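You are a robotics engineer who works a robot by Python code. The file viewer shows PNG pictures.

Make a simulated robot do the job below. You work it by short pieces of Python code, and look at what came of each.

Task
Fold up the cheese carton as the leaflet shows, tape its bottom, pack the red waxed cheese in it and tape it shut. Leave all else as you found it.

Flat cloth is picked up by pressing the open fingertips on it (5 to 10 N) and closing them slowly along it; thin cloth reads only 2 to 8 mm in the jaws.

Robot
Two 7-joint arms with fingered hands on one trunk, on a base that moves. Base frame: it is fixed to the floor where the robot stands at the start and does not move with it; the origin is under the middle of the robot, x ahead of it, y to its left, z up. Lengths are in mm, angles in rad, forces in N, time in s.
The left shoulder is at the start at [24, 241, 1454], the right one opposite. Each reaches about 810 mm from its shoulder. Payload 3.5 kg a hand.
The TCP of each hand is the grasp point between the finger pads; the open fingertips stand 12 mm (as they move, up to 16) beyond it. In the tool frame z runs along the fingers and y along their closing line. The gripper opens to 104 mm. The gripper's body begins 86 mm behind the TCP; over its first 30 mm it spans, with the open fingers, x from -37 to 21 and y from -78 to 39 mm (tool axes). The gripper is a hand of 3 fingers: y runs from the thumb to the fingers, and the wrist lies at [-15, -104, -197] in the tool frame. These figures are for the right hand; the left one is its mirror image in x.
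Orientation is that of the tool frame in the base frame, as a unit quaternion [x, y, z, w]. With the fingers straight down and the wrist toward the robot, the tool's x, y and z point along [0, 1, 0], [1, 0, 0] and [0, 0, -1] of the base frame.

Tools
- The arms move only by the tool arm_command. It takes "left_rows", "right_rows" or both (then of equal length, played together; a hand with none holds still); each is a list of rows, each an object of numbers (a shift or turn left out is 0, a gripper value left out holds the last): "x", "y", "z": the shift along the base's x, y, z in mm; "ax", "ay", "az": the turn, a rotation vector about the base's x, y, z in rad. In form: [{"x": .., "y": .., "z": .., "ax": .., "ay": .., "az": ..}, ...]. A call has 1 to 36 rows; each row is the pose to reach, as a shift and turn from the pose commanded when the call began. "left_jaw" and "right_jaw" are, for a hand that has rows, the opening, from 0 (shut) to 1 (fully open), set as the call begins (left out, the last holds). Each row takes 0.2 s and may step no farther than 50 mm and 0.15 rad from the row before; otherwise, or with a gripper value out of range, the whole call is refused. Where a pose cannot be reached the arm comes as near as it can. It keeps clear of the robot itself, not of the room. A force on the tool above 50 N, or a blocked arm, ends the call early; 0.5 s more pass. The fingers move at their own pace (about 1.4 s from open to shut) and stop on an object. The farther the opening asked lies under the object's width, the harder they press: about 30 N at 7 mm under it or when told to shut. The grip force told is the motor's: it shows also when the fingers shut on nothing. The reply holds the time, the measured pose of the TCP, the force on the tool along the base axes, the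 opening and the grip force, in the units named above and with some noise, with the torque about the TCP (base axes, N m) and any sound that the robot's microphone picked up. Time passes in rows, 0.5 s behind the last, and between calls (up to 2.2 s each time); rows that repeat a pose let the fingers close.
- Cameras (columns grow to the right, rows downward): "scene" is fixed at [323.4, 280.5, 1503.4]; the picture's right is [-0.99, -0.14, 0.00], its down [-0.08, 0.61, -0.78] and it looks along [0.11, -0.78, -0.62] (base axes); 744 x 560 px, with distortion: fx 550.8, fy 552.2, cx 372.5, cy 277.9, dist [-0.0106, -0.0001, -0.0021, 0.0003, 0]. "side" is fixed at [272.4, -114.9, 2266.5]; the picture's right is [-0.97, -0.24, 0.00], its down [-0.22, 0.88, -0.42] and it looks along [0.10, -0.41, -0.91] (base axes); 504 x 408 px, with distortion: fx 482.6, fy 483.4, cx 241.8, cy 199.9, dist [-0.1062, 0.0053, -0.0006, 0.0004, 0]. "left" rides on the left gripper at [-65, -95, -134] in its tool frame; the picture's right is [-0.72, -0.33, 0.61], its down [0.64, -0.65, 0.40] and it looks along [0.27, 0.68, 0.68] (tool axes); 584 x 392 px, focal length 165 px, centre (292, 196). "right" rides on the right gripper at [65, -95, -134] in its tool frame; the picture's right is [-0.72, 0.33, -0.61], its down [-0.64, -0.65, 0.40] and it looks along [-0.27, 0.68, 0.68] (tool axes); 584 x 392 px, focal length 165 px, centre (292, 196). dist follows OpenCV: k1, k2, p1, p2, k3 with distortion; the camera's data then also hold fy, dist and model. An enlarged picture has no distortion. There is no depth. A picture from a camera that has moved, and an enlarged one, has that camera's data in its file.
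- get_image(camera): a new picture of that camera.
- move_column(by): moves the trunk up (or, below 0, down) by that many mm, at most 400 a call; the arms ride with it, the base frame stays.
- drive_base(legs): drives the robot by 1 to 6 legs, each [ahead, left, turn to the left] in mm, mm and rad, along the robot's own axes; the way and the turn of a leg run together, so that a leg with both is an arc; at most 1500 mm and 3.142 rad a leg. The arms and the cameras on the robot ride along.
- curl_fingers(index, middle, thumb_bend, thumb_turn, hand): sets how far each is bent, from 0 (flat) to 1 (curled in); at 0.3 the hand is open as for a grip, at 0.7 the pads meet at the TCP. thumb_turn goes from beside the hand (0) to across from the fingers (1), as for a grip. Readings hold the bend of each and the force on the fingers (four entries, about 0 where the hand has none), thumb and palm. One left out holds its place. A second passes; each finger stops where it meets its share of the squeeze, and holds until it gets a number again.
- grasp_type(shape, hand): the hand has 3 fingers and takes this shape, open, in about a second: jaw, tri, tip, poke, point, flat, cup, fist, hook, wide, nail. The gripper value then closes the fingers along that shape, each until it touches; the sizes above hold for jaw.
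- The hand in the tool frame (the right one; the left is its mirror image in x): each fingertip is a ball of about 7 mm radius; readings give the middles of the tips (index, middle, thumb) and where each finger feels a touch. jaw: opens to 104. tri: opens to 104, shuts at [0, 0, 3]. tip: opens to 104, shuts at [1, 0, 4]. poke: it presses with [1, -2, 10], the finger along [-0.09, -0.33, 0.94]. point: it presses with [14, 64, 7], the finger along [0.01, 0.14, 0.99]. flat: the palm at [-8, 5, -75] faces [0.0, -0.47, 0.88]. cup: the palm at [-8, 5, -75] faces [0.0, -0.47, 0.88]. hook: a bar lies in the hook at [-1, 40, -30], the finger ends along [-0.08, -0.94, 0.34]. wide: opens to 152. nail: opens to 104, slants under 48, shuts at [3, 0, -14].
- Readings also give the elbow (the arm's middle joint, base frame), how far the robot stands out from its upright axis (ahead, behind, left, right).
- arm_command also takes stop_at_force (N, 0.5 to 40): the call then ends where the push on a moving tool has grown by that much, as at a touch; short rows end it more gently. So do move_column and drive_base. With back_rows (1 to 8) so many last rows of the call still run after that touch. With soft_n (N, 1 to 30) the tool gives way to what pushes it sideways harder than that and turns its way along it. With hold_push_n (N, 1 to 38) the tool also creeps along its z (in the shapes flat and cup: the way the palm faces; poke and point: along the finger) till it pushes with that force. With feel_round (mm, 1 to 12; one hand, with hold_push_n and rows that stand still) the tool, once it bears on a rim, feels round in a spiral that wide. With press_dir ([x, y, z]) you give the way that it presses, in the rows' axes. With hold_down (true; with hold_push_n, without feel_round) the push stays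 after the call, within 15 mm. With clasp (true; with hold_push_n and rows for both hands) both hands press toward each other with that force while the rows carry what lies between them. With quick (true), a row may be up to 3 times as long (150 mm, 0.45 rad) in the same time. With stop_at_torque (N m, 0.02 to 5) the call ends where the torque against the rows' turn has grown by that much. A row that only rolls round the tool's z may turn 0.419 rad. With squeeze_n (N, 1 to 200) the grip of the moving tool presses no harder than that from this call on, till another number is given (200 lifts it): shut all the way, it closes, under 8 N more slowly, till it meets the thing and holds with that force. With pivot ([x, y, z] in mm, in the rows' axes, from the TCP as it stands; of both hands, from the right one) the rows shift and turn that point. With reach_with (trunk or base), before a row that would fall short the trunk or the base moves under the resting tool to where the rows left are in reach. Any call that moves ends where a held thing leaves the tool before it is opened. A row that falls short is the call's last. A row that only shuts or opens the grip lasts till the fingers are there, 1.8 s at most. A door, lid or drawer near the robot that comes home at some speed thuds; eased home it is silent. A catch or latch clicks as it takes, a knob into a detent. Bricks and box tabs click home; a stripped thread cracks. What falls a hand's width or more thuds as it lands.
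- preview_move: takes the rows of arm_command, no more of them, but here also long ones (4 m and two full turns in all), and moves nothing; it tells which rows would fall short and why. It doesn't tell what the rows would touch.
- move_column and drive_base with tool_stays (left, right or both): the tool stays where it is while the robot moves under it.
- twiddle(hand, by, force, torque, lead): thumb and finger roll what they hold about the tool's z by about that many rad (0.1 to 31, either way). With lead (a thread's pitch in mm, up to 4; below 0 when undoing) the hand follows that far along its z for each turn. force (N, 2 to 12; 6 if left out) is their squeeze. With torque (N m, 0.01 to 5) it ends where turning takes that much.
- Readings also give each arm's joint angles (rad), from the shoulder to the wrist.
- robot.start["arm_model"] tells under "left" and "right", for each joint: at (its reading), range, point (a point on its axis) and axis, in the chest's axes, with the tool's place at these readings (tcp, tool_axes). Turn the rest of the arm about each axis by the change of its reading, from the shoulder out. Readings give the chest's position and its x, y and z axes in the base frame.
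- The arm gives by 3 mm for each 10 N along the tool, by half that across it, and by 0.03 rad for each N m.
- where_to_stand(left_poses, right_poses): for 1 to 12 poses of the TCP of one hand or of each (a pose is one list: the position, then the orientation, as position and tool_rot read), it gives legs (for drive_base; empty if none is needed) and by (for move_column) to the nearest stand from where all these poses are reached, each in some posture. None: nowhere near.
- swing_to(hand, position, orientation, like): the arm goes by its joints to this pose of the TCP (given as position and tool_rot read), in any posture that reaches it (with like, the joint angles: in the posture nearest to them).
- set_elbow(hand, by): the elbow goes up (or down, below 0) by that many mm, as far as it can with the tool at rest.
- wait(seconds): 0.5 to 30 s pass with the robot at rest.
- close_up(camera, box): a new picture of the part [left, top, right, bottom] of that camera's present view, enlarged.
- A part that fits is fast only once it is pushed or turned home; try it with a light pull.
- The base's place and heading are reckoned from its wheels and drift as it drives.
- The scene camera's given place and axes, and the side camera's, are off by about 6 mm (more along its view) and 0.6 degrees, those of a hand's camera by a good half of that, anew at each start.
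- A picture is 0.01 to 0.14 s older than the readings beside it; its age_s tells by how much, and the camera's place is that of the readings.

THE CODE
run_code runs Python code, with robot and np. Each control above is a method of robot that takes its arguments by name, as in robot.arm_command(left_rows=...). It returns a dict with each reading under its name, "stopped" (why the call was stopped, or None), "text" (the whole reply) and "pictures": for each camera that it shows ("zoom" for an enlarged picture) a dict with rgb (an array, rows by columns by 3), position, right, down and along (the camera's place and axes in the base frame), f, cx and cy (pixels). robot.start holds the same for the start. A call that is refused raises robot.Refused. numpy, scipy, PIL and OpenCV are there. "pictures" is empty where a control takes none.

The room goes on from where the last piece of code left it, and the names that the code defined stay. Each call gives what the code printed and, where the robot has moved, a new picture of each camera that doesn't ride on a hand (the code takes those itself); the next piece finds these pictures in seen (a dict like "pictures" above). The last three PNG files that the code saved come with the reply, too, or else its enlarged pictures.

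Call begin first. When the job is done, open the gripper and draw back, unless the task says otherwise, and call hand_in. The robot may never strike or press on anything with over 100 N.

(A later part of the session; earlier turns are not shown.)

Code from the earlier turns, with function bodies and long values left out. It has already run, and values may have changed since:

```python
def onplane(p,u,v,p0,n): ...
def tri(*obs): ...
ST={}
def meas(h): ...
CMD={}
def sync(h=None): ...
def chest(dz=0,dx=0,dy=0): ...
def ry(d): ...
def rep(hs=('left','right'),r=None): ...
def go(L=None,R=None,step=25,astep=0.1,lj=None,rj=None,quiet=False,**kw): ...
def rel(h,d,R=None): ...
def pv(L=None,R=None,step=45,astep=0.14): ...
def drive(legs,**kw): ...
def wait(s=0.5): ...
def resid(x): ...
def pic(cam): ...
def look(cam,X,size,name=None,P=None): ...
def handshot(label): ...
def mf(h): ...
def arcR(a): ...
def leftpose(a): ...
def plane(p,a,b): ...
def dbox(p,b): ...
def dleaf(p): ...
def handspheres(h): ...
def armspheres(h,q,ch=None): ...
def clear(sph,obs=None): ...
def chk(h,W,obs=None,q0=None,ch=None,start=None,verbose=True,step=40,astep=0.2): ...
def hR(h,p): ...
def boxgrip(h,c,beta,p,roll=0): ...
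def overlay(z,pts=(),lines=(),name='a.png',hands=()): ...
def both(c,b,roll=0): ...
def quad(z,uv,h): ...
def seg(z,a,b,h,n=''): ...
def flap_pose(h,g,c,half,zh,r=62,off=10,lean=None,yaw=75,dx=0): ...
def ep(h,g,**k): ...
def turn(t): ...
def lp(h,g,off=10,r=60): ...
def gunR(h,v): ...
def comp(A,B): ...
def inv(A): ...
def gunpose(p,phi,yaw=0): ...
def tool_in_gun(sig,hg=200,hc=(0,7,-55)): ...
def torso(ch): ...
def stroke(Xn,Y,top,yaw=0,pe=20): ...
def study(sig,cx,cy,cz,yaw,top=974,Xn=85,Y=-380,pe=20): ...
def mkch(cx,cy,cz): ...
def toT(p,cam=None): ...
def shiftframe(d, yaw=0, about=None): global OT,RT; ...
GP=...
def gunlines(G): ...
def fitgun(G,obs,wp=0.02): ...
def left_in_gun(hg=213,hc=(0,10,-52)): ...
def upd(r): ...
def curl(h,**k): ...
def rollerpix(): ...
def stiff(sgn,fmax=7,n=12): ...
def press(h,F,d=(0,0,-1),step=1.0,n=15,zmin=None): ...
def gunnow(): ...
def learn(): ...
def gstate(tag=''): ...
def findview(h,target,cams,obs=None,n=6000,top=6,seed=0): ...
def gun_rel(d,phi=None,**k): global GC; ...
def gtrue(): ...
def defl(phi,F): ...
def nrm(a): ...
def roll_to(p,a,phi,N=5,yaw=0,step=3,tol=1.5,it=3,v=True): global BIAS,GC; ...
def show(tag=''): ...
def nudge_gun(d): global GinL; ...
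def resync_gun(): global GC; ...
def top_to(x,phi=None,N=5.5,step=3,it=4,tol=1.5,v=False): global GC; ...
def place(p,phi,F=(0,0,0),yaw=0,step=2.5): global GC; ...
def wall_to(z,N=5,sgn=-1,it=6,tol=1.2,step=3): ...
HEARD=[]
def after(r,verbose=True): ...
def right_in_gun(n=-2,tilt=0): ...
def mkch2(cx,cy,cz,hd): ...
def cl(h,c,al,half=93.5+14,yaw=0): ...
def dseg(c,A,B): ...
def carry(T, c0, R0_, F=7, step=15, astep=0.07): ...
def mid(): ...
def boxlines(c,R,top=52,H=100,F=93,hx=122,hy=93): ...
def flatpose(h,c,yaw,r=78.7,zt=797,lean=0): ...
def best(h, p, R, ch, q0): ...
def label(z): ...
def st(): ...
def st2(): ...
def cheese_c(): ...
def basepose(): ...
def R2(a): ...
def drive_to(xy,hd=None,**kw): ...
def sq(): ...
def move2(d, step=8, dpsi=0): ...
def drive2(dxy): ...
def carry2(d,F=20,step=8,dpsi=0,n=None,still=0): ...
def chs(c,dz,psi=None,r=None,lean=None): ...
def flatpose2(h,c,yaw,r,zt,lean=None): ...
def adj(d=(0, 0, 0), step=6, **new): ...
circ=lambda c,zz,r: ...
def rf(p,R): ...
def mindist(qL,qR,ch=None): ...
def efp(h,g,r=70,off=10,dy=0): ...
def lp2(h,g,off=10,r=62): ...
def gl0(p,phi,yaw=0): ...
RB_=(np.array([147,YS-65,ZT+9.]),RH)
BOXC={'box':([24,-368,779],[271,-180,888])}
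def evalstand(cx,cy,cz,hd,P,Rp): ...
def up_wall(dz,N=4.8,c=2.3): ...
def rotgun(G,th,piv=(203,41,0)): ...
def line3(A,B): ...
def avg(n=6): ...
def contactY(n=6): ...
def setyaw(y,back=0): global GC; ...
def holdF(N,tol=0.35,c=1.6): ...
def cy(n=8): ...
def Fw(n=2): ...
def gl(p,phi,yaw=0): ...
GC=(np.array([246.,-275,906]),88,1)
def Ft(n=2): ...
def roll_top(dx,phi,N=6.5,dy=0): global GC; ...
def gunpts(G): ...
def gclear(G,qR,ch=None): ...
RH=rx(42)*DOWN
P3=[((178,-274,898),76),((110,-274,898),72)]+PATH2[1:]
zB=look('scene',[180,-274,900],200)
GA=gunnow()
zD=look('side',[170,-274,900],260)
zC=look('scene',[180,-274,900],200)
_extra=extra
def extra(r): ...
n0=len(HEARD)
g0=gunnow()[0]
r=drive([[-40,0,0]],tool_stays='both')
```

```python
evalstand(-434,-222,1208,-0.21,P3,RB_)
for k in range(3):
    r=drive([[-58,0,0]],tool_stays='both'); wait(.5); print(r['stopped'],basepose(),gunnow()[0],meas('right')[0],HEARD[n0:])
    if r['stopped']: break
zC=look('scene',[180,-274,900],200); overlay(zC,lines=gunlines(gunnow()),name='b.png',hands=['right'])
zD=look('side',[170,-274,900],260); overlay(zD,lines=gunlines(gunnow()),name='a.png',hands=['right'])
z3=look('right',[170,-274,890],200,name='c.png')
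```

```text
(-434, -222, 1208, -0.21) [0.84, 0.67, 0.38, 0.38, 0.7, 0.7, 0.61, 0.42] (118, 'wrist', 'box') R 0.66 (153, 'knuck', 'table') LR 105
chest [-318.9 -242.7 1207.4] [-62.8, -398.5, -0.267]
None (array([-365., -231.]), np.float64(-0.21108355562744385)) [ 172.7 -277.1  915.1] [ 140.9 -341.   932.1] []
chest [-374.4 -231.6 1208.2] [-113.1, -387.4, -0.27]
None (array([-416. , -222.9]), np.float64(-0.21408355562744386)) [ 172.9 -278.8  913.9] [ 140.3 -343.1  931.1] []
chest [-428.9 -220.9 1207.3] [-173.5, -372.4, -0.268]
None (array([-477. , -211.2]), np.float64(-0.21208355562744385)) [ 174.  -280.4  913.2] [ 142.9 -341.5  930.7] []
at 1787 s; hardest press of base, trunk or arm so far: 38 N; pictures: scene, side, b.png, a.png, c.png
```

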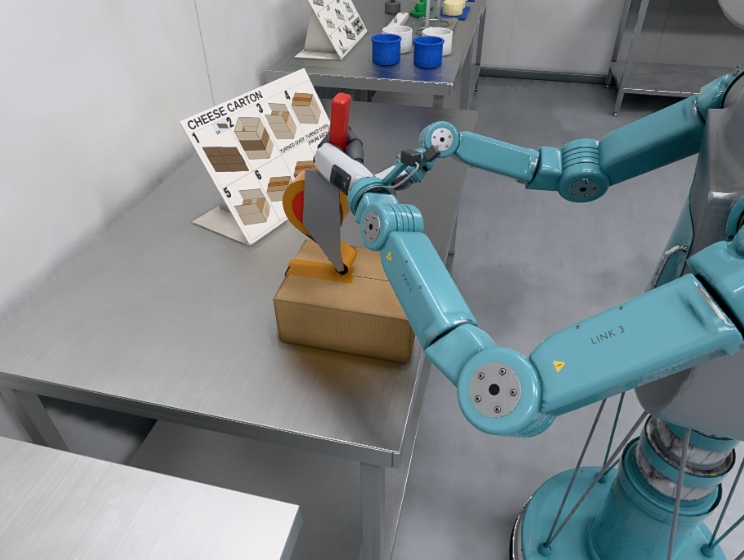

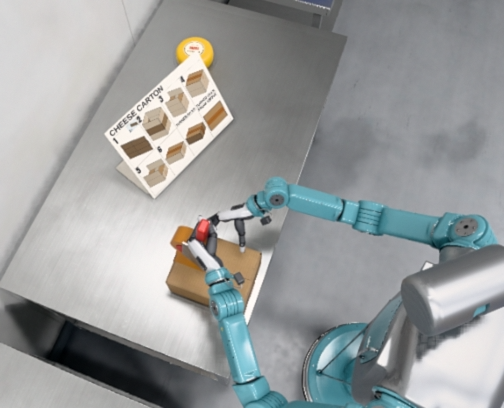

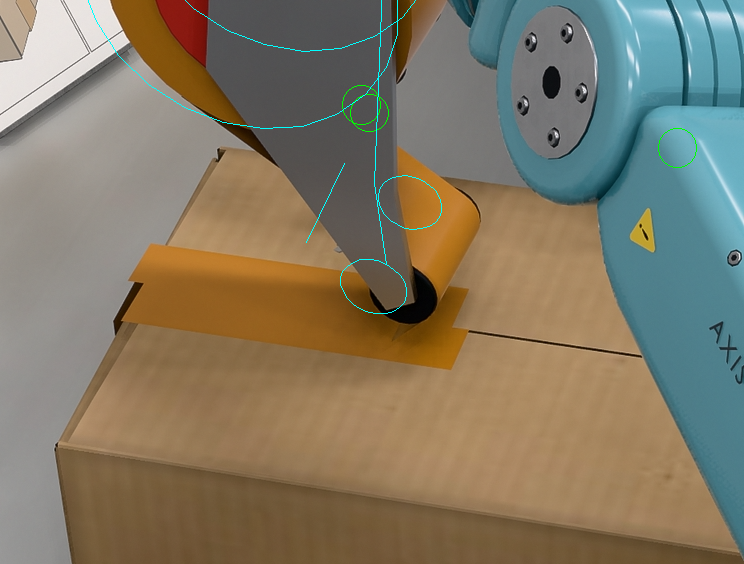

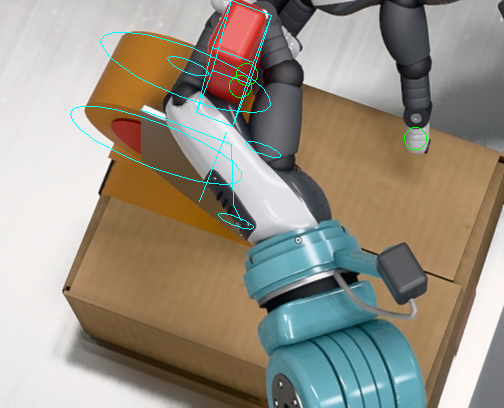

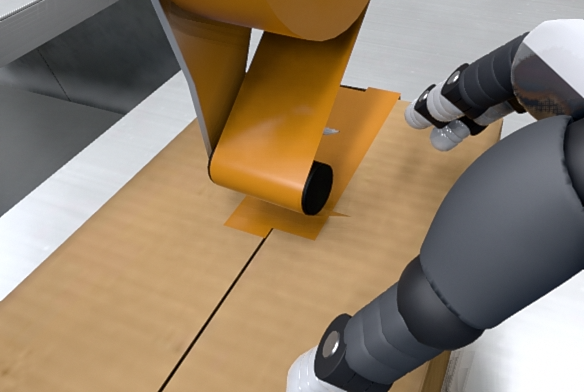

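```python
nudge_gun(np.array([-10.,1,0])); sync()
go(R=[((143,-338,906),RH)],step=5,quiet=True); press('right',12)
G=gunnow(); print(G[0]); GC=(np.array([160.,-275,912]),76,1); go(L=[gl(*GC)],step=2.5,astep=0.015,quiet=True); learn(); go(L=[gl(*GC)],step=2.5,astep=0.015,quiet=True)
F0,M0=avg(4); print(F0,M0.round(3).tolist(),gunnow()[0],HEARD[n0:])
zC=look('scene',[160,-274,900],160); overlay(zC,lines=gunlines(gunnow()),name='b.png',hands=['right'])
zD=look('side',[160,-274,900],260); overlay(zD,lines=gunlines(gunnow()),name='a.png',hands=['right'])
z3=look('right',[160,-274,890],160); overlay(z3,lines=gunlines(gunnow())+[[[250,-274,886],[30,-274,886]]],name='c.png')
```

```text
press right [ 144.2 -337.5  902.9] [-3.7 -2.3 12.4] [[201.7, -330.5, 906.0], [202.8, -342.8, 894.3], [84.4, -336.9, 900.5]] [0.1, 12.1, 0.1, 0.0, 0.1, 0.0]
[ 161.5 -278.8  914.1]
ERR [-0.5 -0.1  0.9] [0.  0.4 0. ]
[ 0.  -0.1 -0.1] [-0.237, 0.215, -0.002] [ 163.3 -276.   911.5] []
at 1805 s; hardest press of base, trunk or arm so far: 38 N; pictures: scene, side, b.png, a.png, c.png
```

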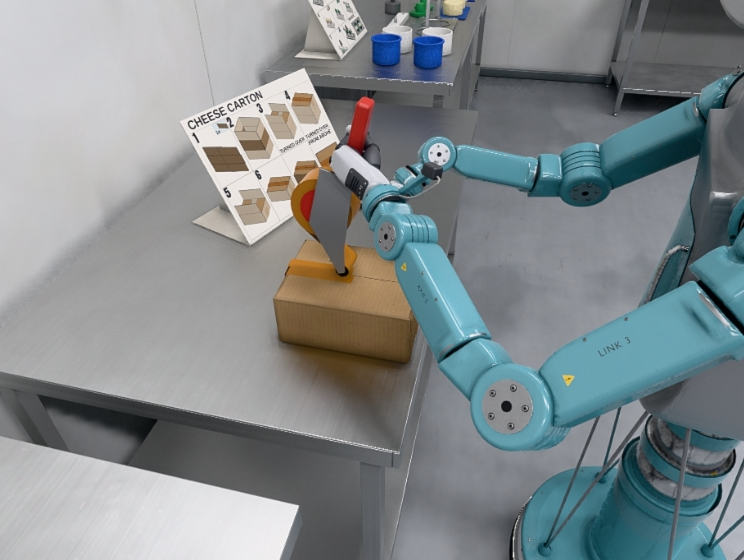

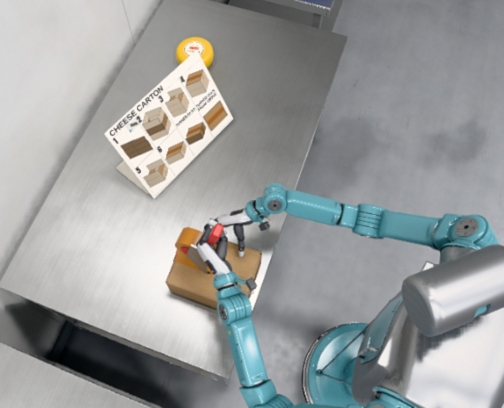

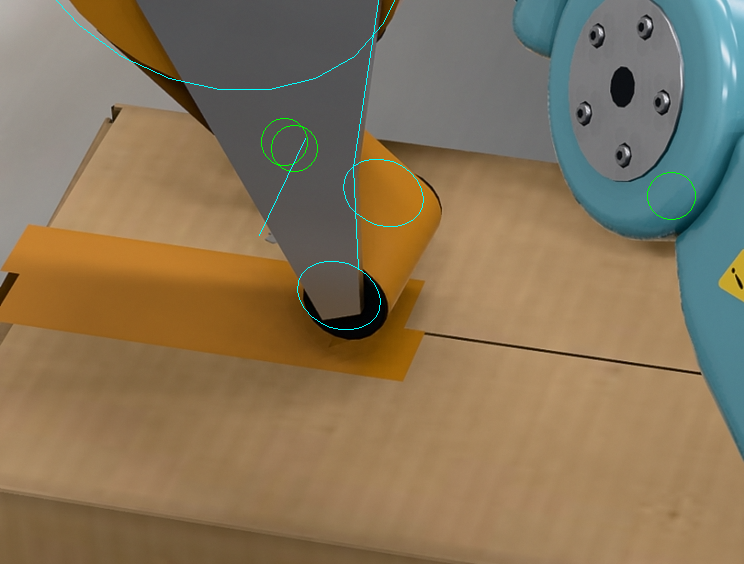

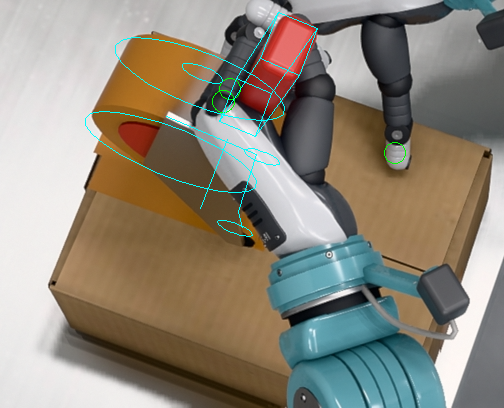

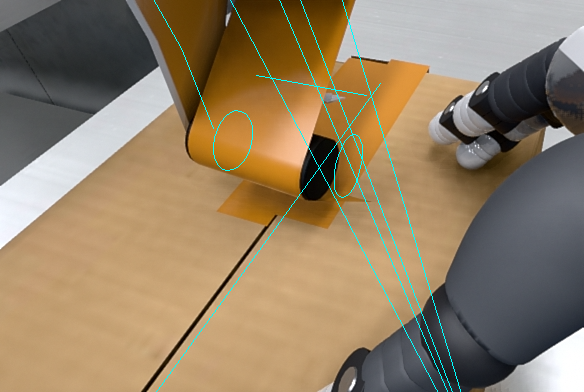

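```python
n0=len(HEARD)
gun_rel([-3,-4,-12],step=3); F=Ft(1)
for i in range(14):
    gun_rel([-0.7,0,-1.2],step=1.0); F=Ft(1)
    if F[2]>5: break
for ph in [75,74,73,72.5,72]:
    F=roll_top(-10,ph)
    if any('snap' in h for h in HEARD[n0:]) or F[0]>4 or F[2]>12: break
print(HEARD[n0:])
zC=look('scene',[130,-274,900],260); overlay(zC,lines=gunlines(gunnow()),name='b.png',hands=['right'])
z3=look('right',[110,-274,890],200); overlay(z3,lines=[[[250,-274,886],[30,-274,886]]],name='c.png')
```

```text
cmd [ 157. -279.  900.] 76 roller [ 155.4 -278.7  898.6] F [0.3, 0.1, 0.1] M [0.01, -0.03, 0.01] y -326 R [-2.9 -1.1 11.6]
cmd [ 156.3 -279.   898.8] 76 roller [ 155.6 -279.1  898.5] F [-0.3, 0.0, 0.1] M [0.01, -0.04, -0.03] y -325 R [-3.8 -1.1 11.7]
cmd [ 155.6 -279.   897.6] 76 roller [ 155.8 -278.7  898.3] F [-0.1, 0.6, 0.4] M [0.01, -0.01, 0.01] y -328 R [-2.5 -0.5 11.5]
cmd [ 154.9 -279.   896.4] 76 roller [ 155.9 -279.7  895.7] F [-0.1, 0.4, 0.4] M [-0.0, -0.06, 0.02] y -344 R [-2.9 -0.9 11.3]
cmd [ 154.2 -279.   895.2] 76 roller [ 156.  -279.6  895.7] F [-0.3, 0.3, 0.1] M [-0.02, -0.06, 0.0] y -384 R [-2.9 -0.7 11.5]
  !! heard: rip
cmd [ 153.5 -279.   894. ] 76 roller [ 154.1 -277.3  895.5] F [-0.7, -0.3, 2.3] M [0.25, -0.08, 0.0] y -231 R [-2.4 -1.  11.1]
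cmd [ 152.8 -279.   892.8] 76 roller [ 154.8 -275.9  895.1] F [-0.5, -0.3, 4.5] M [0.32, -0.15, 0.0] y -267 R [-1.5 -0.6 10.9]
cmd [ 152.1 -279.   891.6] 76 roller [ 153.8 -276.2  895.5] F [-0.4, -0.6, 6.1] M [0.42, -0.18, 0.01] y -271 R [-1.2 -0.6 11. ]
cmd [ 141.5 -279.   891.3] 75 roller [ 147.4 -276.8  894.9] F [0.7, 0.0, 5.1] M [0.47, -0.55, -0.05] y -249 R [-1.3 -1.3 11.2]
cmd [ 130.9 -279.   890.7] 74 roller [ 134.3 -277.3  893.5] F [0.4, 0.0, 5.2] M [0.4, -0.43, -0.02] y -265 R [-1.3 -0.3 10.9]
cmd [ 120.3 -279.   890. ] 73 roller [ 125.1 -276.8  893.4] F [1.5, -0.1, 4.8] M [0.46, -0.65, -0.05] y -243 R [-1.1 -0.7 10.9]
  !! heard: rip
cmd [ 110.1 -279.   889.2] 72.5 roller [ 116.6 -276.   892.1] F [0.3, 0.1, 6.0] M [0.45, -0.69, -0.04] y -264 R [-0.9 -0.9 11.1]
cmd [  99.8 -279.   888.9] 72 roller [ 105.2 -274.6  892.5] F [0.6, -0.2, 5.1] M [0.41, -0.66, -0.05] y -258 R [-0.3 -0.6 11.2]
['heard: rip', 'heard: rip']
at 1831 s; hardest press of base, trunk or arm so far: 38 N; pictures: scene, side, b.png, c.png
```

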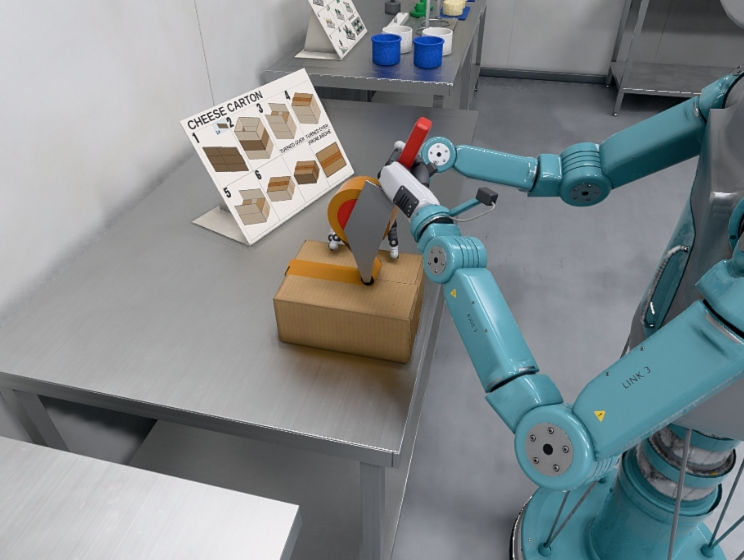

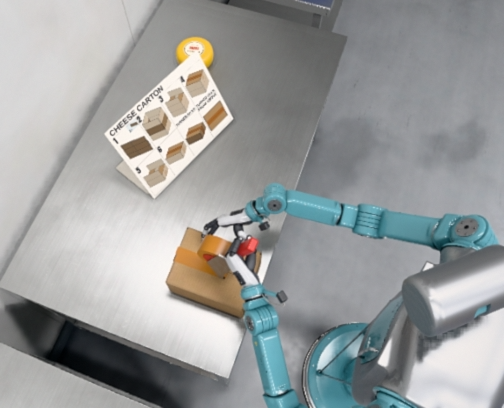

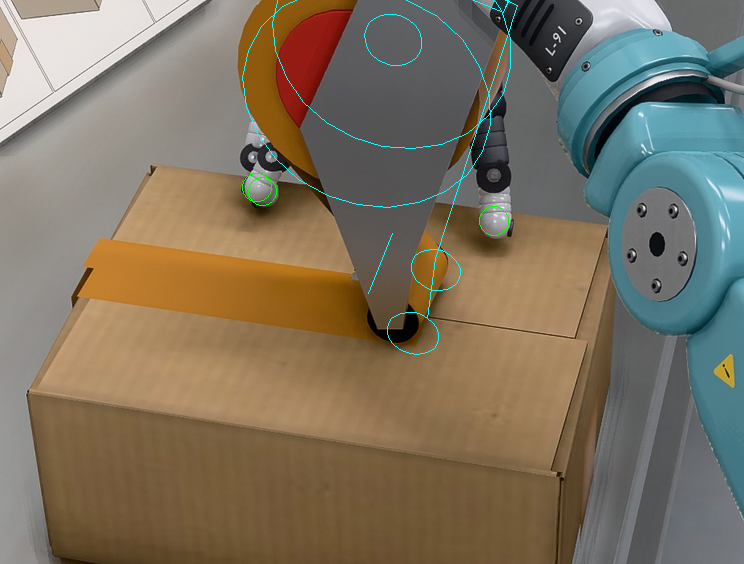

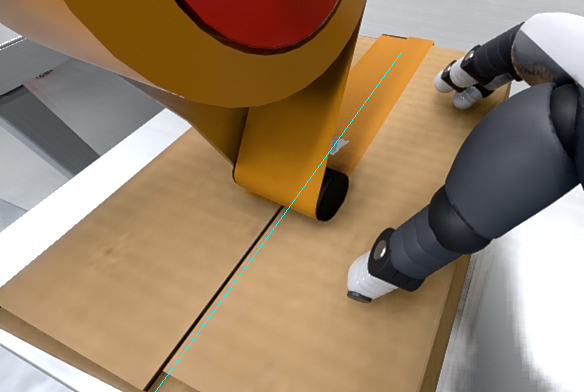

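```python
n0=len(HEARD)
for ph in [72]*7:
    F=roll_top(-10,ph,N=6)
    if any('snap' in h for h in HEARD[n0:]) or F[0]>4 or F[2]>12: break
print(HEARD[n0:])
zC=look('scene',[60,-274,890],200); overlay(zC,lines=gunlines(gunnow()),name='b.png',hands=['right'])
z3=look('right',[50,-274,890],200); overlay(z3,lines=[[[250,-274,886],[30,-274,886]]],name='c.png')
```

```text
!! heard: rip
cmd [  89.8 -279.   888.6] 72 roller [  96.6 -275.5  892.1] F [1.2, 0.1, 5.9] M [0.5, -0.77, -0.08] y -254 R [-0.5 -0.6 10.8]
cmd [  79.8 -279.   888.5] 72 roller [  85.7 -274.9  892.7] F [1.3, 0.7, 5.8] M [0.45, -0.77, 0.0] y -262 R [-0.8 -0.8 10.5]
  !! heard: rip
cmd [  69.8 -279.   888.4] 72 roller [  75.7 -274.7  892.5] F [1.0, 0.3, 4.8] M [0.44, -0.68, -0.07] y -247 R [-1.3 -0.5 10.9]
cmd [  59.8 -279.   887.9] 72 roller [  64.3 -275.8  893. ] F [0.9, -0.0, 5.2] M [0.45, -0.68, -0.04] y -252 R [-1.3 -1.  10.7]
  !! heard: rip
cmd [  49.8 -279.   887.6] 72 roller [  56.7 -275.2  891.3] F [1.4, -0.1, 7.3] M [0.55, -0.87, -0.05] y -264 R [-0.8 -0.6 10.9]
cmd [  39.8 -279.   888.1] 72 roller [  44.2 -275.6  891.4] F [1.1, -0.4, 5.2] M [0.52, -0.7, -0.05] y -239 R [-0.  -0.4 10.7]
  !! heard: rip
cmd [  29.8 -279.   887.8] 72 roller [  36.4 -275.   891.3] F [1.4, 0.4, 5.9] M [0.53, -0.75, -0.04] y -250 R [-0.8 -0.6 10.6]
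['heard: rip', 'heard: rip', 'heard: rip', 'heard: rip']
at 1850 s; hardest press of base, trunk or arm so far: 38 N; pictures: scene, side, b.png, c.png
```

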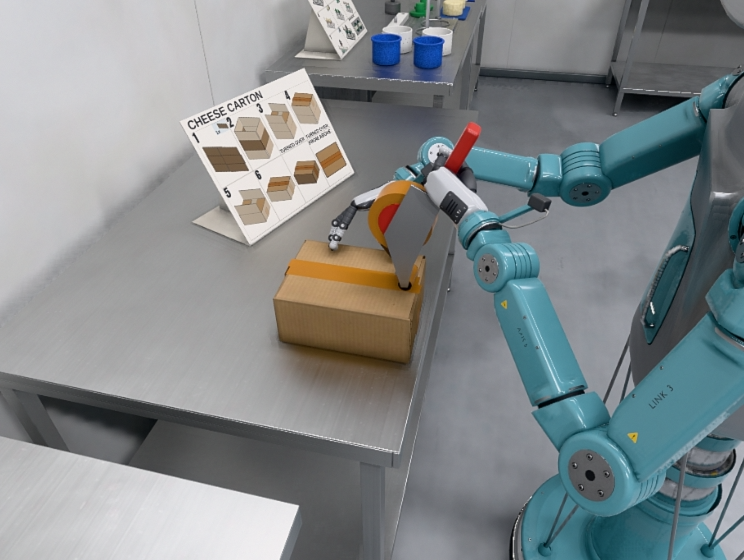

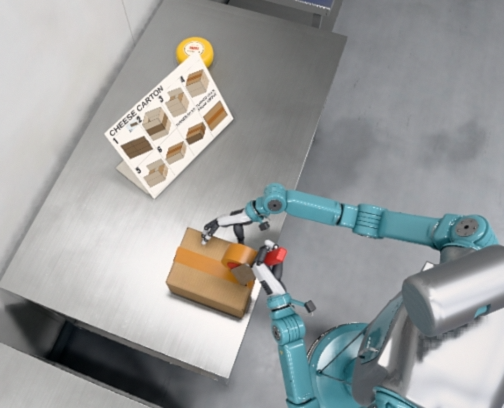

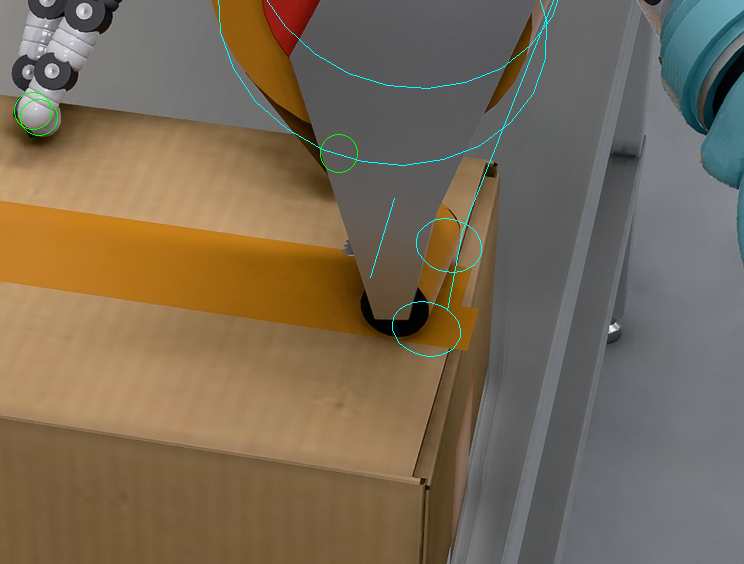

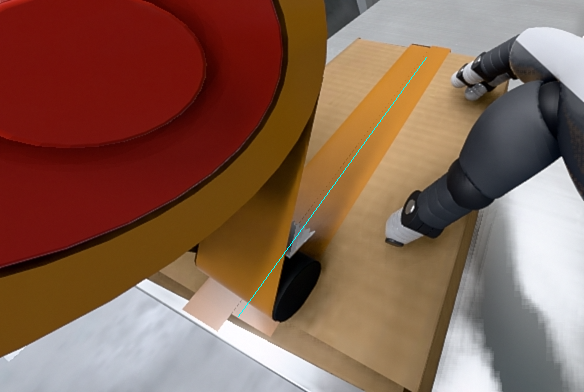

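```python
qR=np.array(ST['right_joint angles'])
WP=[((22,-279,903),68),((4,-279,898),50),((0,-279,884),30),((0,-279,880),24),((14,-279,823),24),((14,-279,823),46),((-34,-279,836),52)]
print(gclear(gunnow(),qR),[gclear(gunpose(p,ph,1),qR) for p,ph in WP])
chk('left',[gl(p,ph,1) for p,ph in WP],BOXC); pv(L=[gl(p,ph,1) for p,ph in WP])
n0=len(HEARD)
F=roll_top(-10,72,N=6)
gun_rel([0,0,6],step=1.5); Ft(1); gun_rel([-2,0,9],step=2.5); Ft(1); print(HEARD[n0:])
zC=look('scene',[30,-274,890],160); overlay(zC,lines=gunlines(gunnow()),name='b.png',hands=['right'])
z3=look('right',[30,-274,890],200); overlay(z3,lines=[[[250,-274,886],[30,-274,886]]],name='c.png')
```

```text
(50, 'cam') [(46, 'cam'), (52, 'cam'), (75, 'cam'), (86, 'cam'), (105, 'cam'), (74, 'cam'), (82, 'cam')]
l [ -30.3 -340.4 1102.9] err 0.0 marg 0.36 j4 [(156, 'wrist', 'box'), (162, 'w2', 'box')] elb [-271.   59.  920.]
l [-107.7 -341.4 1071.4] err 0.0 marg 0.36 j4 [(157, 'wrist', 'box'), (162, 'w2', 'box')] elb [-334.   74.  910.]
l [-164.5 -342.4 1008.2] err 0.0 marg 0.58 j4 [(164, 'wrist', 'box'), (168, 'w2', 'box')] elb [-368.   78.  910.]
l [-176.7 -342.6  986.1] err 0.0 marg 0.66 j2 [(165, 'wrist', 'table'), (169, 'wrist', 'box')] elb [-370.   75.  909.]
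l [-162.7 -342.6  929.1] err 0.0 marg 0.61 j2 [(134, 'wrist', 'table'), (148, 'w2', 'table')] elb [-360.   57.  906.]
l [-109.6 -341.6  988.1] err 0.0 marg 0.66 j4 [(135, 'w2', 'box'), (138, 'palm', 'box')] elb [-350.   71.  908.]
l [-139.6 -341.3 1013.3] err 0.0 marg 0.47 j4 [(177, 'w2', 'box'), (179, 'palm', 'box')] elb [-380.   77.  910.]
PV 14 every row is in reach
left fingertips at the last pose, as now bent (base frame): [[142.0, -489.0, 1007.0], [155.0, -467.0, 999.0], [163.0, -498.0, 1046.0]]
cmd [  19.8 -279.   887.7] 72 roller [  25.9 -274.9  891. ] F [1.1, -0.2, 6.6] M [0.55, -0.82, -0.07] y -256 R [-0.3 -0.6 10.7]
cmd [  19.8 -279.   893.7] 72 roller [  21.4 -278.2  893.5] F [-0.4, 0.4, 0.0] M [-0.06, -0.01, 0.02] y -468 R [-0.7 -0.8 11.4]
cmd [  17.8 -279.   902.7] 72 roller [  17.5 -280.3  903.2] F [-0.5, 0.3, 0.4] M [-0.02, 0.03, 0.01] y -375 R [-2.  -0.5 11.1]
[]
at 1859 s; hardest press of base, trunk or arm so far: 38 N; pictures: scene, side, b.png, c.png
```

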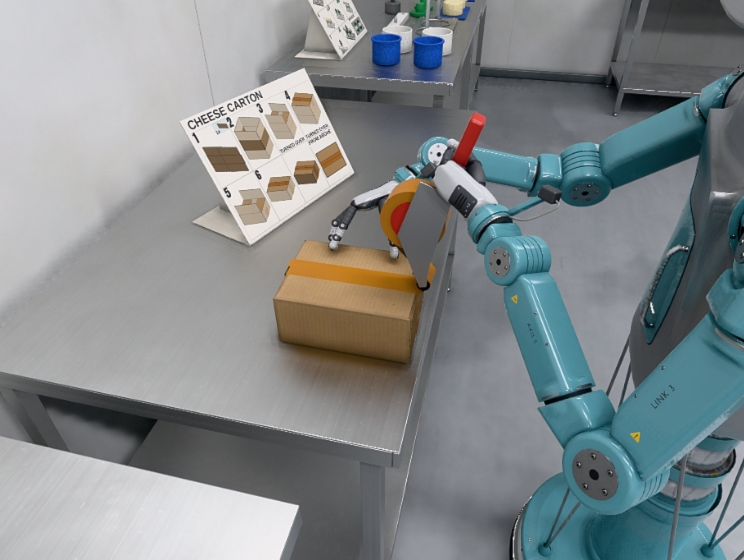

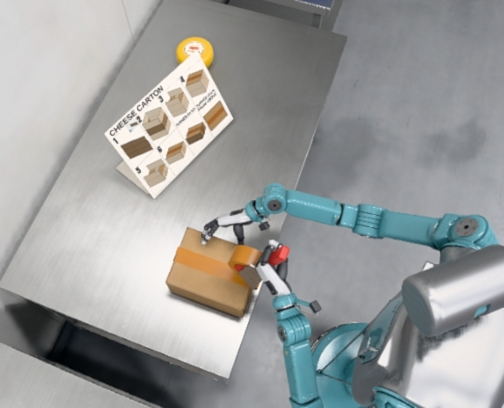

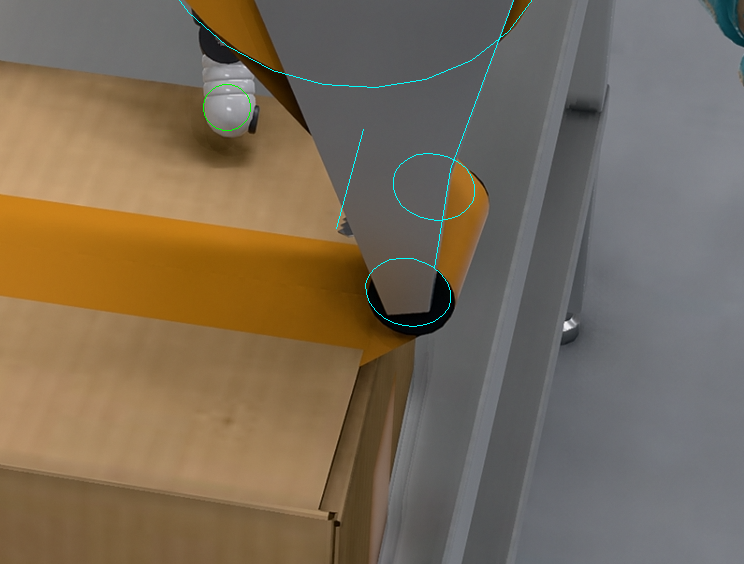

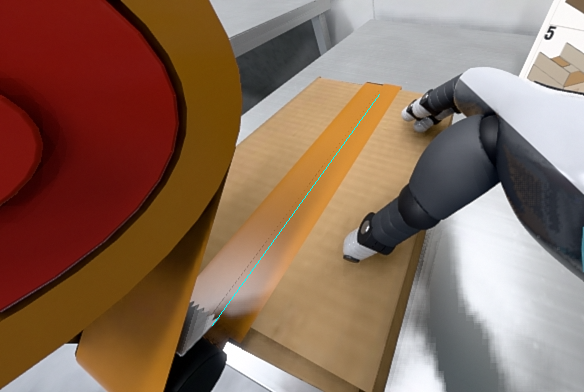

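```python
n0=len(HEARD)
go(L=[gl((6,-279,901),58,1),gl((2,-279,894),42,0.7),gl((2,-279,886),26,0.5)],step=7,astep=0.035,quiet=True)
GC=(np.array([2.,-279,886]),24,0.5); go(L=[gl(*GC)],step=4,astep=0.02,quiet=True); learn(); go(L=[gl(*GC)],step=4,astep=0.02,quiet=True)
F0,M0=avg(5); print(F0,M0.round(3).tolist(),gunnow()[0],HEARD[n0:]); rep()
zC=look('scene',[10,-274,880],160); overlay(zC,lines=gunlines(gunnow()),name='b.png',hands=['right'])
zD=look('side',[10,-274,880],200); overlay(zD,lines=gunlines(gunnow()),name='a.png',hands=['right'])
z3=look('right',[10,-274,880],200); overlay(z3,lines=gunlines(gunnow())+[[[250,-274,886],[30,-274,886]]],name='c.png')
```

```text
ERR [-1.9  0.1 -0. ] [-0.1  0.3  0.4]
[-0.1  0.1 -0.1] [-0.247, 0.369, -0.016] [   2.3 -278.5  884.4] []
L p [-175.  -340.2  992.3] err [-1.2  1.1 -0.7] rot [-0.2  0.6  0.3] F [ 0.5 -0.2 -0.2] M [-0.25, 0.37, -0.03] w 30.4 g 81.2 ff [28.7, 42.0, 0.0, 0.1, 52.2, 39.7]
R p [ 145.1 -337.   901.4] err [2.1 1.  7.4] rot [-0.1 -1.6 -0.2] F [-1.4 -0.5 11.3] M [-0.06, -0.68, -0.05] w 97.8 g 0.0 ff [0.0, 11.5, 0.1, 0.0, 0.1, 0.0]
at 1873 s; hardest press of base, trunk or arm so far: 38 N; pictures: scene, side, b.png, a.png, c.png
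```

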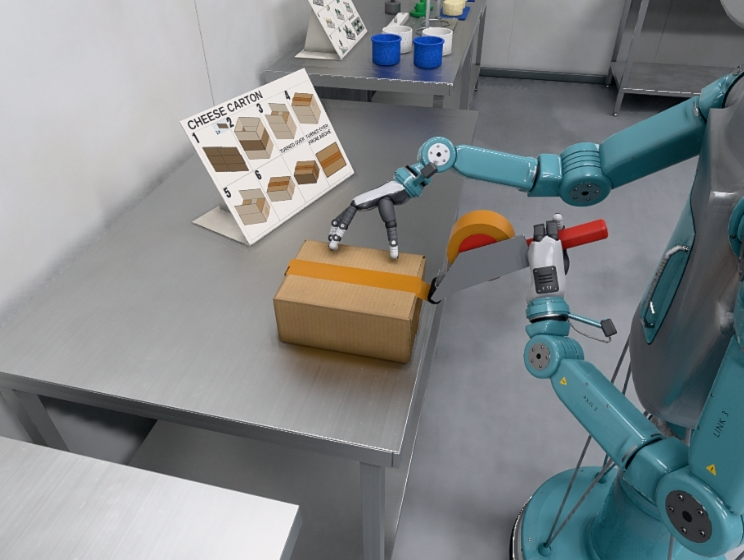

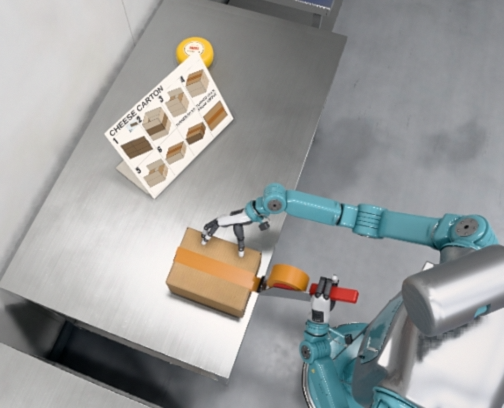

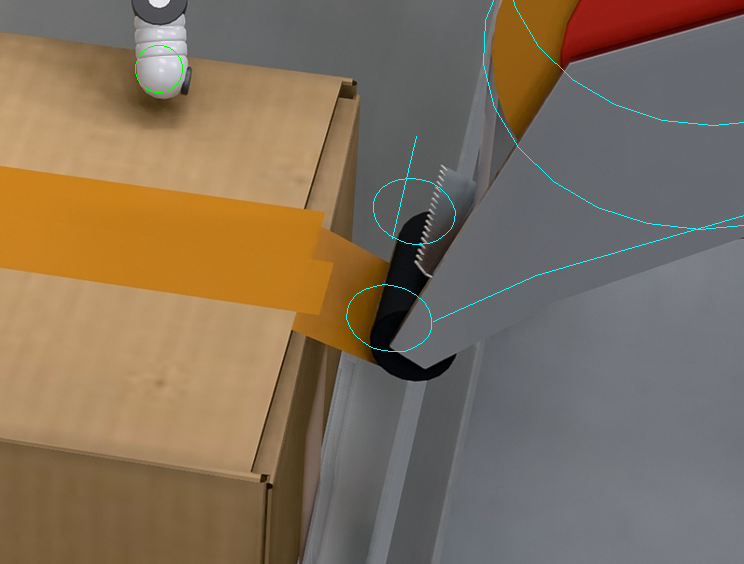

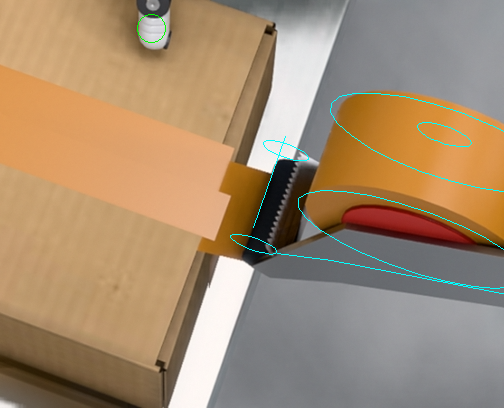

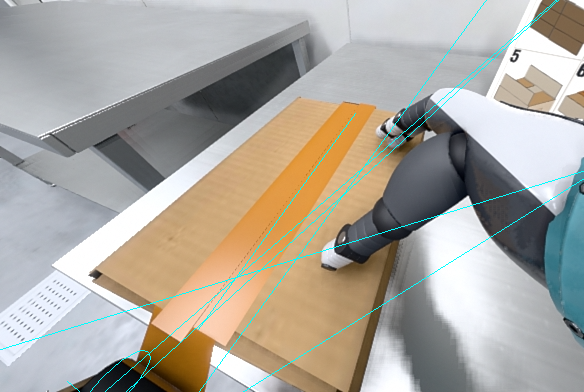

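```python
print(tri((zC,414,346),(zD,266,255)), gunnow()[0]+gunnow()[1].apply(GP['roller2']))
def Fn(n=2):
    F,M=avg(n); M=M-M0; F=F-F0; g=gunnow()[0]; p=meas('left')[0]
    print('cmd',GC[0],GC[1],'roller',g,'F',F.round(1).tolist(),'M',M.round(2).tolist(),'y %.0f'%(p[1]+1000*M[2]/max(-F[0],0.5)),'R',mf('right')); return F
n0=len(HEARD)
gun_rel([10,-2,1],step=3); F=Fn(1)
for i in range(16):
    gun_rel([2,0,0],step=1.5); F=Fn(1)
    if -F[0]>5: break
print(HEARD[n0:])
zC=look('scene',[15,-274,860],160); overlay(zC,lines=gunlines(gunnow()),name='b.png',hands=['right'])
zD=look('side',[15,-274,860],200); overlay(zD,lines=gunlines(gunnow()),name='a.png',hands=['right'])
```

```text
(array([  -5.3, -252.4,  876.8]), [0.3, 0.3]) [   2.1 -253.5  884.4]
cmd [  12. -281.  887.] 24 roller [  12.1 -281.5  886.2] F [0.3, -0.2, 0.3] M [-0.0, -0.03, -0.0] y -352 R [-1.8  0.  10.9]
cmd [  14. -281.  887.] 24 roller [  14.1 -281.8  885.8] F [0.2, -0.4, -0.3] M [0.0, 0.02, 0.02] y -311 R [-1.3 -0.8 11.6]
cmd [  16. -281.  887.] 24 roller [  16.3 -281.8  886. ] F [0.2, -0.3, 0.3] M [0.02, -0.0, 0.04] y -271 R [-1.6 -1.5 11.6]
cmd [  18. -281.  887.] 24 roller [  19.1 -281.5  886.3] F [-0.1, -0.3, -0.2] M [-0.02, -0.02, 0.02] y -311 R [-1.  -0.4 11.3]
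cmd [  20. -281.  887.] 24 roller [  19.1 -280.   887.7] F [0.1, -0.2, -0.5] M [0.03, -0.01, 0.05] y -250 R [-1.3 -0.6 11.1]
cmd [  22. -281.  887.] 24 roller [  22.7 -281.5  887. ] F [-1.0, -0.1, -0.1] M [-0.03, 0.08, 0.07] y -280 R [-1.4 -0.9 11.3]
cmd [  24. -281.  887.] 24 roller [  23.3 -278.7  885.2] F [-1.3, -0.3, 0.3] M [0.01, 0.16, 0.14] y -239 R [-1.1 -0.8 10.7]
cmd [  26. -281.  887.] 24 roller [  24.4 -279.8  884.9] F [-2.4, -0.6, 0.0] M [0.01, 0.24, 0.15] y -282 R [-1.1 -0.4 11.1]
cmd [  28. -281.  887.] 24 roller [  26.9 -279.7  886.3] F [-3.0, -0.2, -0.1] M [-0.01, 0.35, 0.25] y -261 R [-0.4 -0.4 11.2]
cmd [  30. -281.  887.] 24 roller [  28.1 -280.3  884.6] F [-3.0, -0.3, -0.1] M [-0.01, 0.37, 0.29] y -248 R [-1.  -0.3 10.5]
  !! heard: rip
cmd [  32. -281.  887.] 24 roller [  28.6 -280.1  884.1] F [-4.4, -0.3, 0.0] M [-0.04, 0.5, 0.38] y -257 R [-0.4 -0.3 11.6]
  !! heard: rip
cmd [  34. -281.  887.] 24 roller [  31.3 -280.   883.4] F [-5.0, -0.7, 0.5] M [-0.0, 0.53, 0.42] y -259 R [ 0.  -0.3 10.9]
cmd [  36. -281.  887.] 24 roller [  31.5 -279.5  881.1] F [-5.0, -0.4, -0.1] M [-0.05, 0.58, 0.41] y -261 R [ 0.  -0.6 10.4]
cmd [  38. -281.  887.] 24 roller [  34.7 -279.6  879. ] F [-6.0, 0.4, -0.0] M [0.03, 0.81, 0.47] y -266 R [ 0.4 -1.  10.2]
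['heard: rip', 'heard: rip']
at 1894 s; hardest press of base, trunk or arm so far: 38 N; pictures: scene, side, b.png, a.png
```

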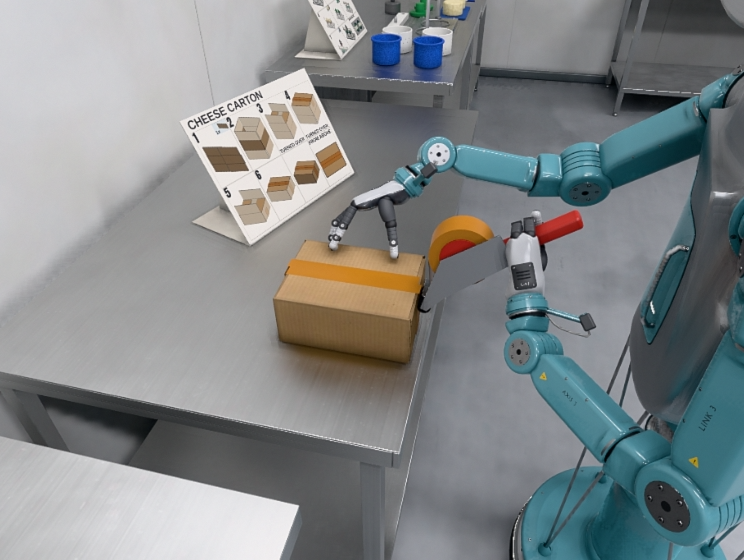

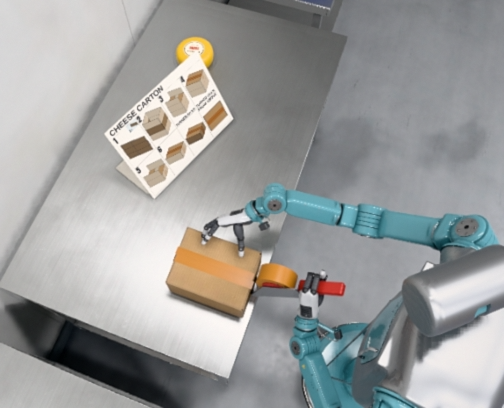

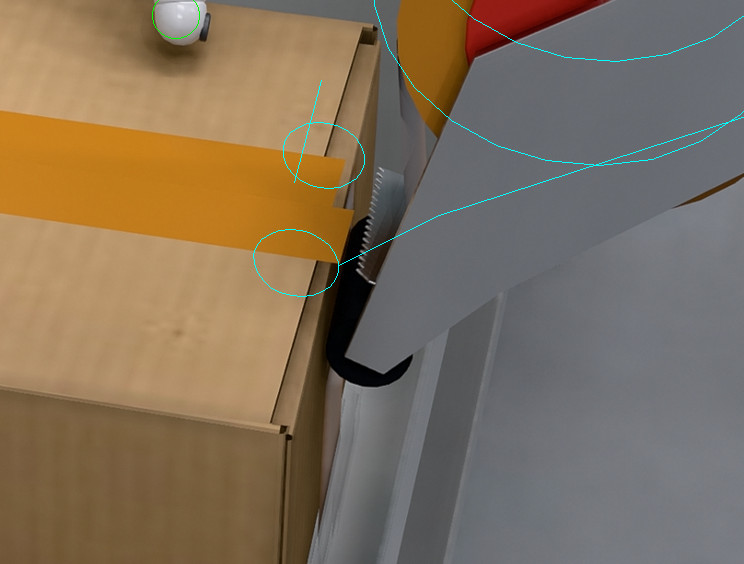

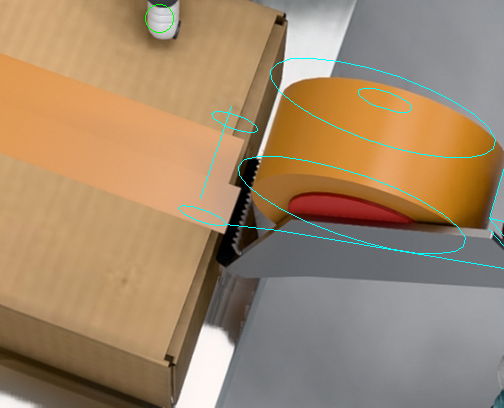

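```python
print(onplane(zC,369,352,[0,-252,0],[0,1,0]), tri((zC,369,352),(zD,236,268)))
n0=len(HEARD)
for i in range(6):
    gun_rel([0,0,-5],step=2.5); F=Fn(1)
    if any('snap' in h for h in HEARD[n0:]) or abs(F[2])>4 or -F[0]>9: break
print(HEARD[n0:])
zC=look('scene',[15,-274,840],160); overlay(zC,lines=gunlines(gunnow()),name='b.png',hands=['right'])
zD=look('side',[15,-274,840],200); overlay(zD,lines=gunlines(gunnow()),name='a.png',hands=['right'])
z3=look('left',[20,-274,840],220,name='c.png')
```

```text
[  11.8 -252.   852.8] (array([  10.9, -239.6,  863.6]), [0.5, 0.5])
cmd [  38. -281.  882.] 24 roller [  34.4 -280.5  878.3] F [-6.8, -0.1, 0.3] M [0.03, 0.74, 0.39] y -287 R [ 0.7 -0.2 10.1]
cmd [  38. -281.  877.] 24 roller [  33.8 -279.2  872. ] F [-6.8, -0.2, -0.4] M [-0.02, 0.78, 0.39] y -286 R [ 0.7 -0.6 10.6]
cmd [  38. -281.  872.] 24 roller [  34.2 -280.4  867.4] F [-6.6, -0.3, -0.4] M [0.0, 0.78, 0.39] y -285 R [ 0.8 -0.1 10.3]
  !! heard: rip
cmd [  38. -281.  867.] 24 roller [  34.3 -280.4  861.5] F [-6.8, -0.2, 0.2] M [0.0, 0.82, 0.36] y -290 R [ 1.  -0.1 10.3]
cmd [  38. -281.  862.] 24 roller [  34.6 -279.8  856.7] F [-7.0, -0.5, 0.0] M [-0.03, 0.79, 0.35] y -293 R [ 0.9 -0.5 10.4]
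  !! heard: snap, rip
cmd [  38. -281.  857.] 24 roller [  34.  -279.3  852. ] F [-6.2, -0.1, -0.3] M [-0.04, 0.79, 0.35] y -286 R [ 0.9 -0.1 10.5]
['heard: rip', 'heard: snap, rip']
at 1904 s; hardest press of base, trunk or arm so far: 38 N; pictures: scene, side, b.png, a.png, c.png
```

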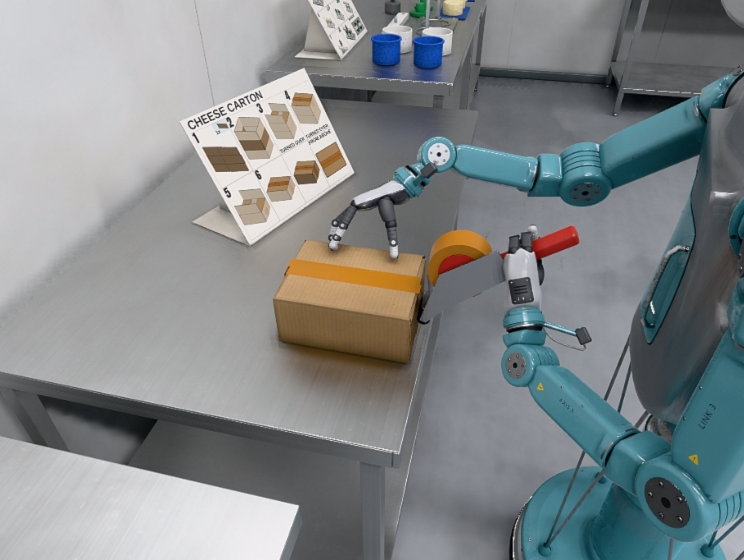

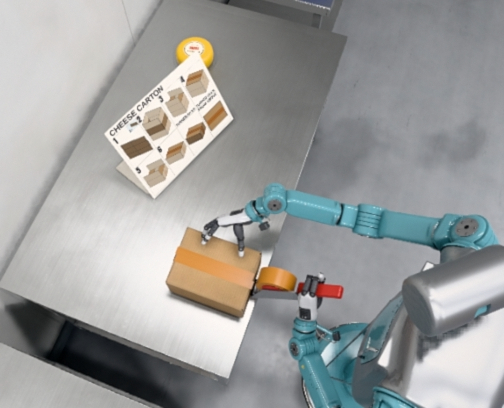

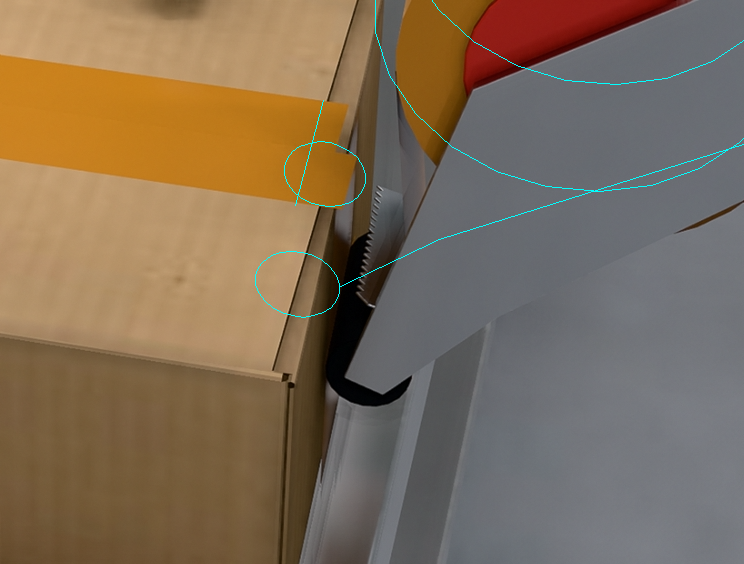

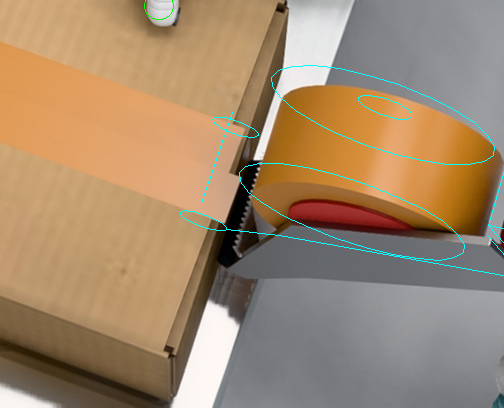

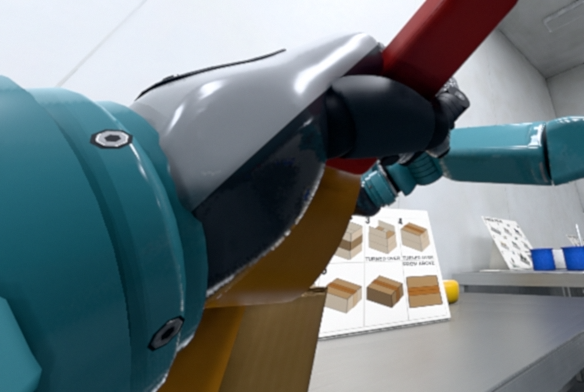

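```python
p0=onplane(zC,370,372,[0,-252,0],[0,1,0]); print(p0); p0[1]=-277
def tilt(deg,d=(0,0,0),step=3):
    Q=ry(deg); p,R=CMD['left']; go(L=[(p0+Q.apply(p-p0)+np.array(d,float),Q*R)],step=step,astep=0.015,quiet=True)
n0=len(HEARD); tot=0
for i in range(9):
    tilt(2); tot+=2; F=Fn(1); print('  tilt',tot)
    if any('snap' in h for h in HEARD[n0:]) or abs(F[2])>5 or -F[0]>10: break
print(HEARD[n0:])
zC=look('scene',[15,-274,840],160,name='b.png')
```

```text
[  11.1 -252.   825.6]
cmd [  38. -281.  857.] 24 roller [  35.5 -280.7  851.1] F [-6.4, -0.3, 0.3] M [-0.0, 0.83, 0.37] y -285 R [ 0.6 -0.7 10.6]
  tilt 2
cmd [  38. -281.  857.] 24 roller [  36.8 -280.3  850. ] F [-6.1, 0.0, 0.2] M [-0.05, 0.83, 0.31] y -292 R [1.5 0.3 9.8]
  tilt 4
cmd [  38. -281.  857.] 24 roller [  38.1 -280.1  847.9] F [-5.6, -0.1, -0.0] M [-0.02, 0.83, 0.32] y -285 R [ 0.3 -0.3 10.2]
  tilt 6
cmd [  38. -281.  857.] 24 roller [  38.1 -281.3  847.4] F [-5.5, -0.2, 0.1] M [-0.03, 0.86, 0.39] y -272 R [ 1.  -0.6 10.2]
  tilt 8
cmd [  38. -281.  857.] 24 roller [  39.9 -280.6  847.5] F [-5.3, -0.2, -0.0] M [0.0, 0.77, 0.34] y -278 R [ 1.1 -0.1 10.7]
  tilt 10
cmd [  38. -281.  857.] 24 roller [  39.3 -281.6  845.6] F [-5.7, -0.4, 0.2] M [-0.08, 0.85, 0.34] y -285 R [ 1.5  0.4 10.4]
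  tilt 12
cmd [  38. -281.  857.] 24 roller [  40.  -280.3  843.9] F [-4.6, -0.7, 0.1] M [-0.07, 0.79, 0.28] y -283 R [ 1.1  0.3 10.7]
  tilt 14
  !! heard: snap
cmd [  38. -281.  857.] 24 roller [  40.9 -282.2  844.6] F [-7.6, 0.5, 0.1] M [0.07, 0.78, 0.4] y -292 R [ 1.4 -0.1 10.6]
  tilt 16
['heard: snap']
at 1918 s; hardest press of base, trunk or arm so far: 38 N; pictures: scene, side, b.png
```

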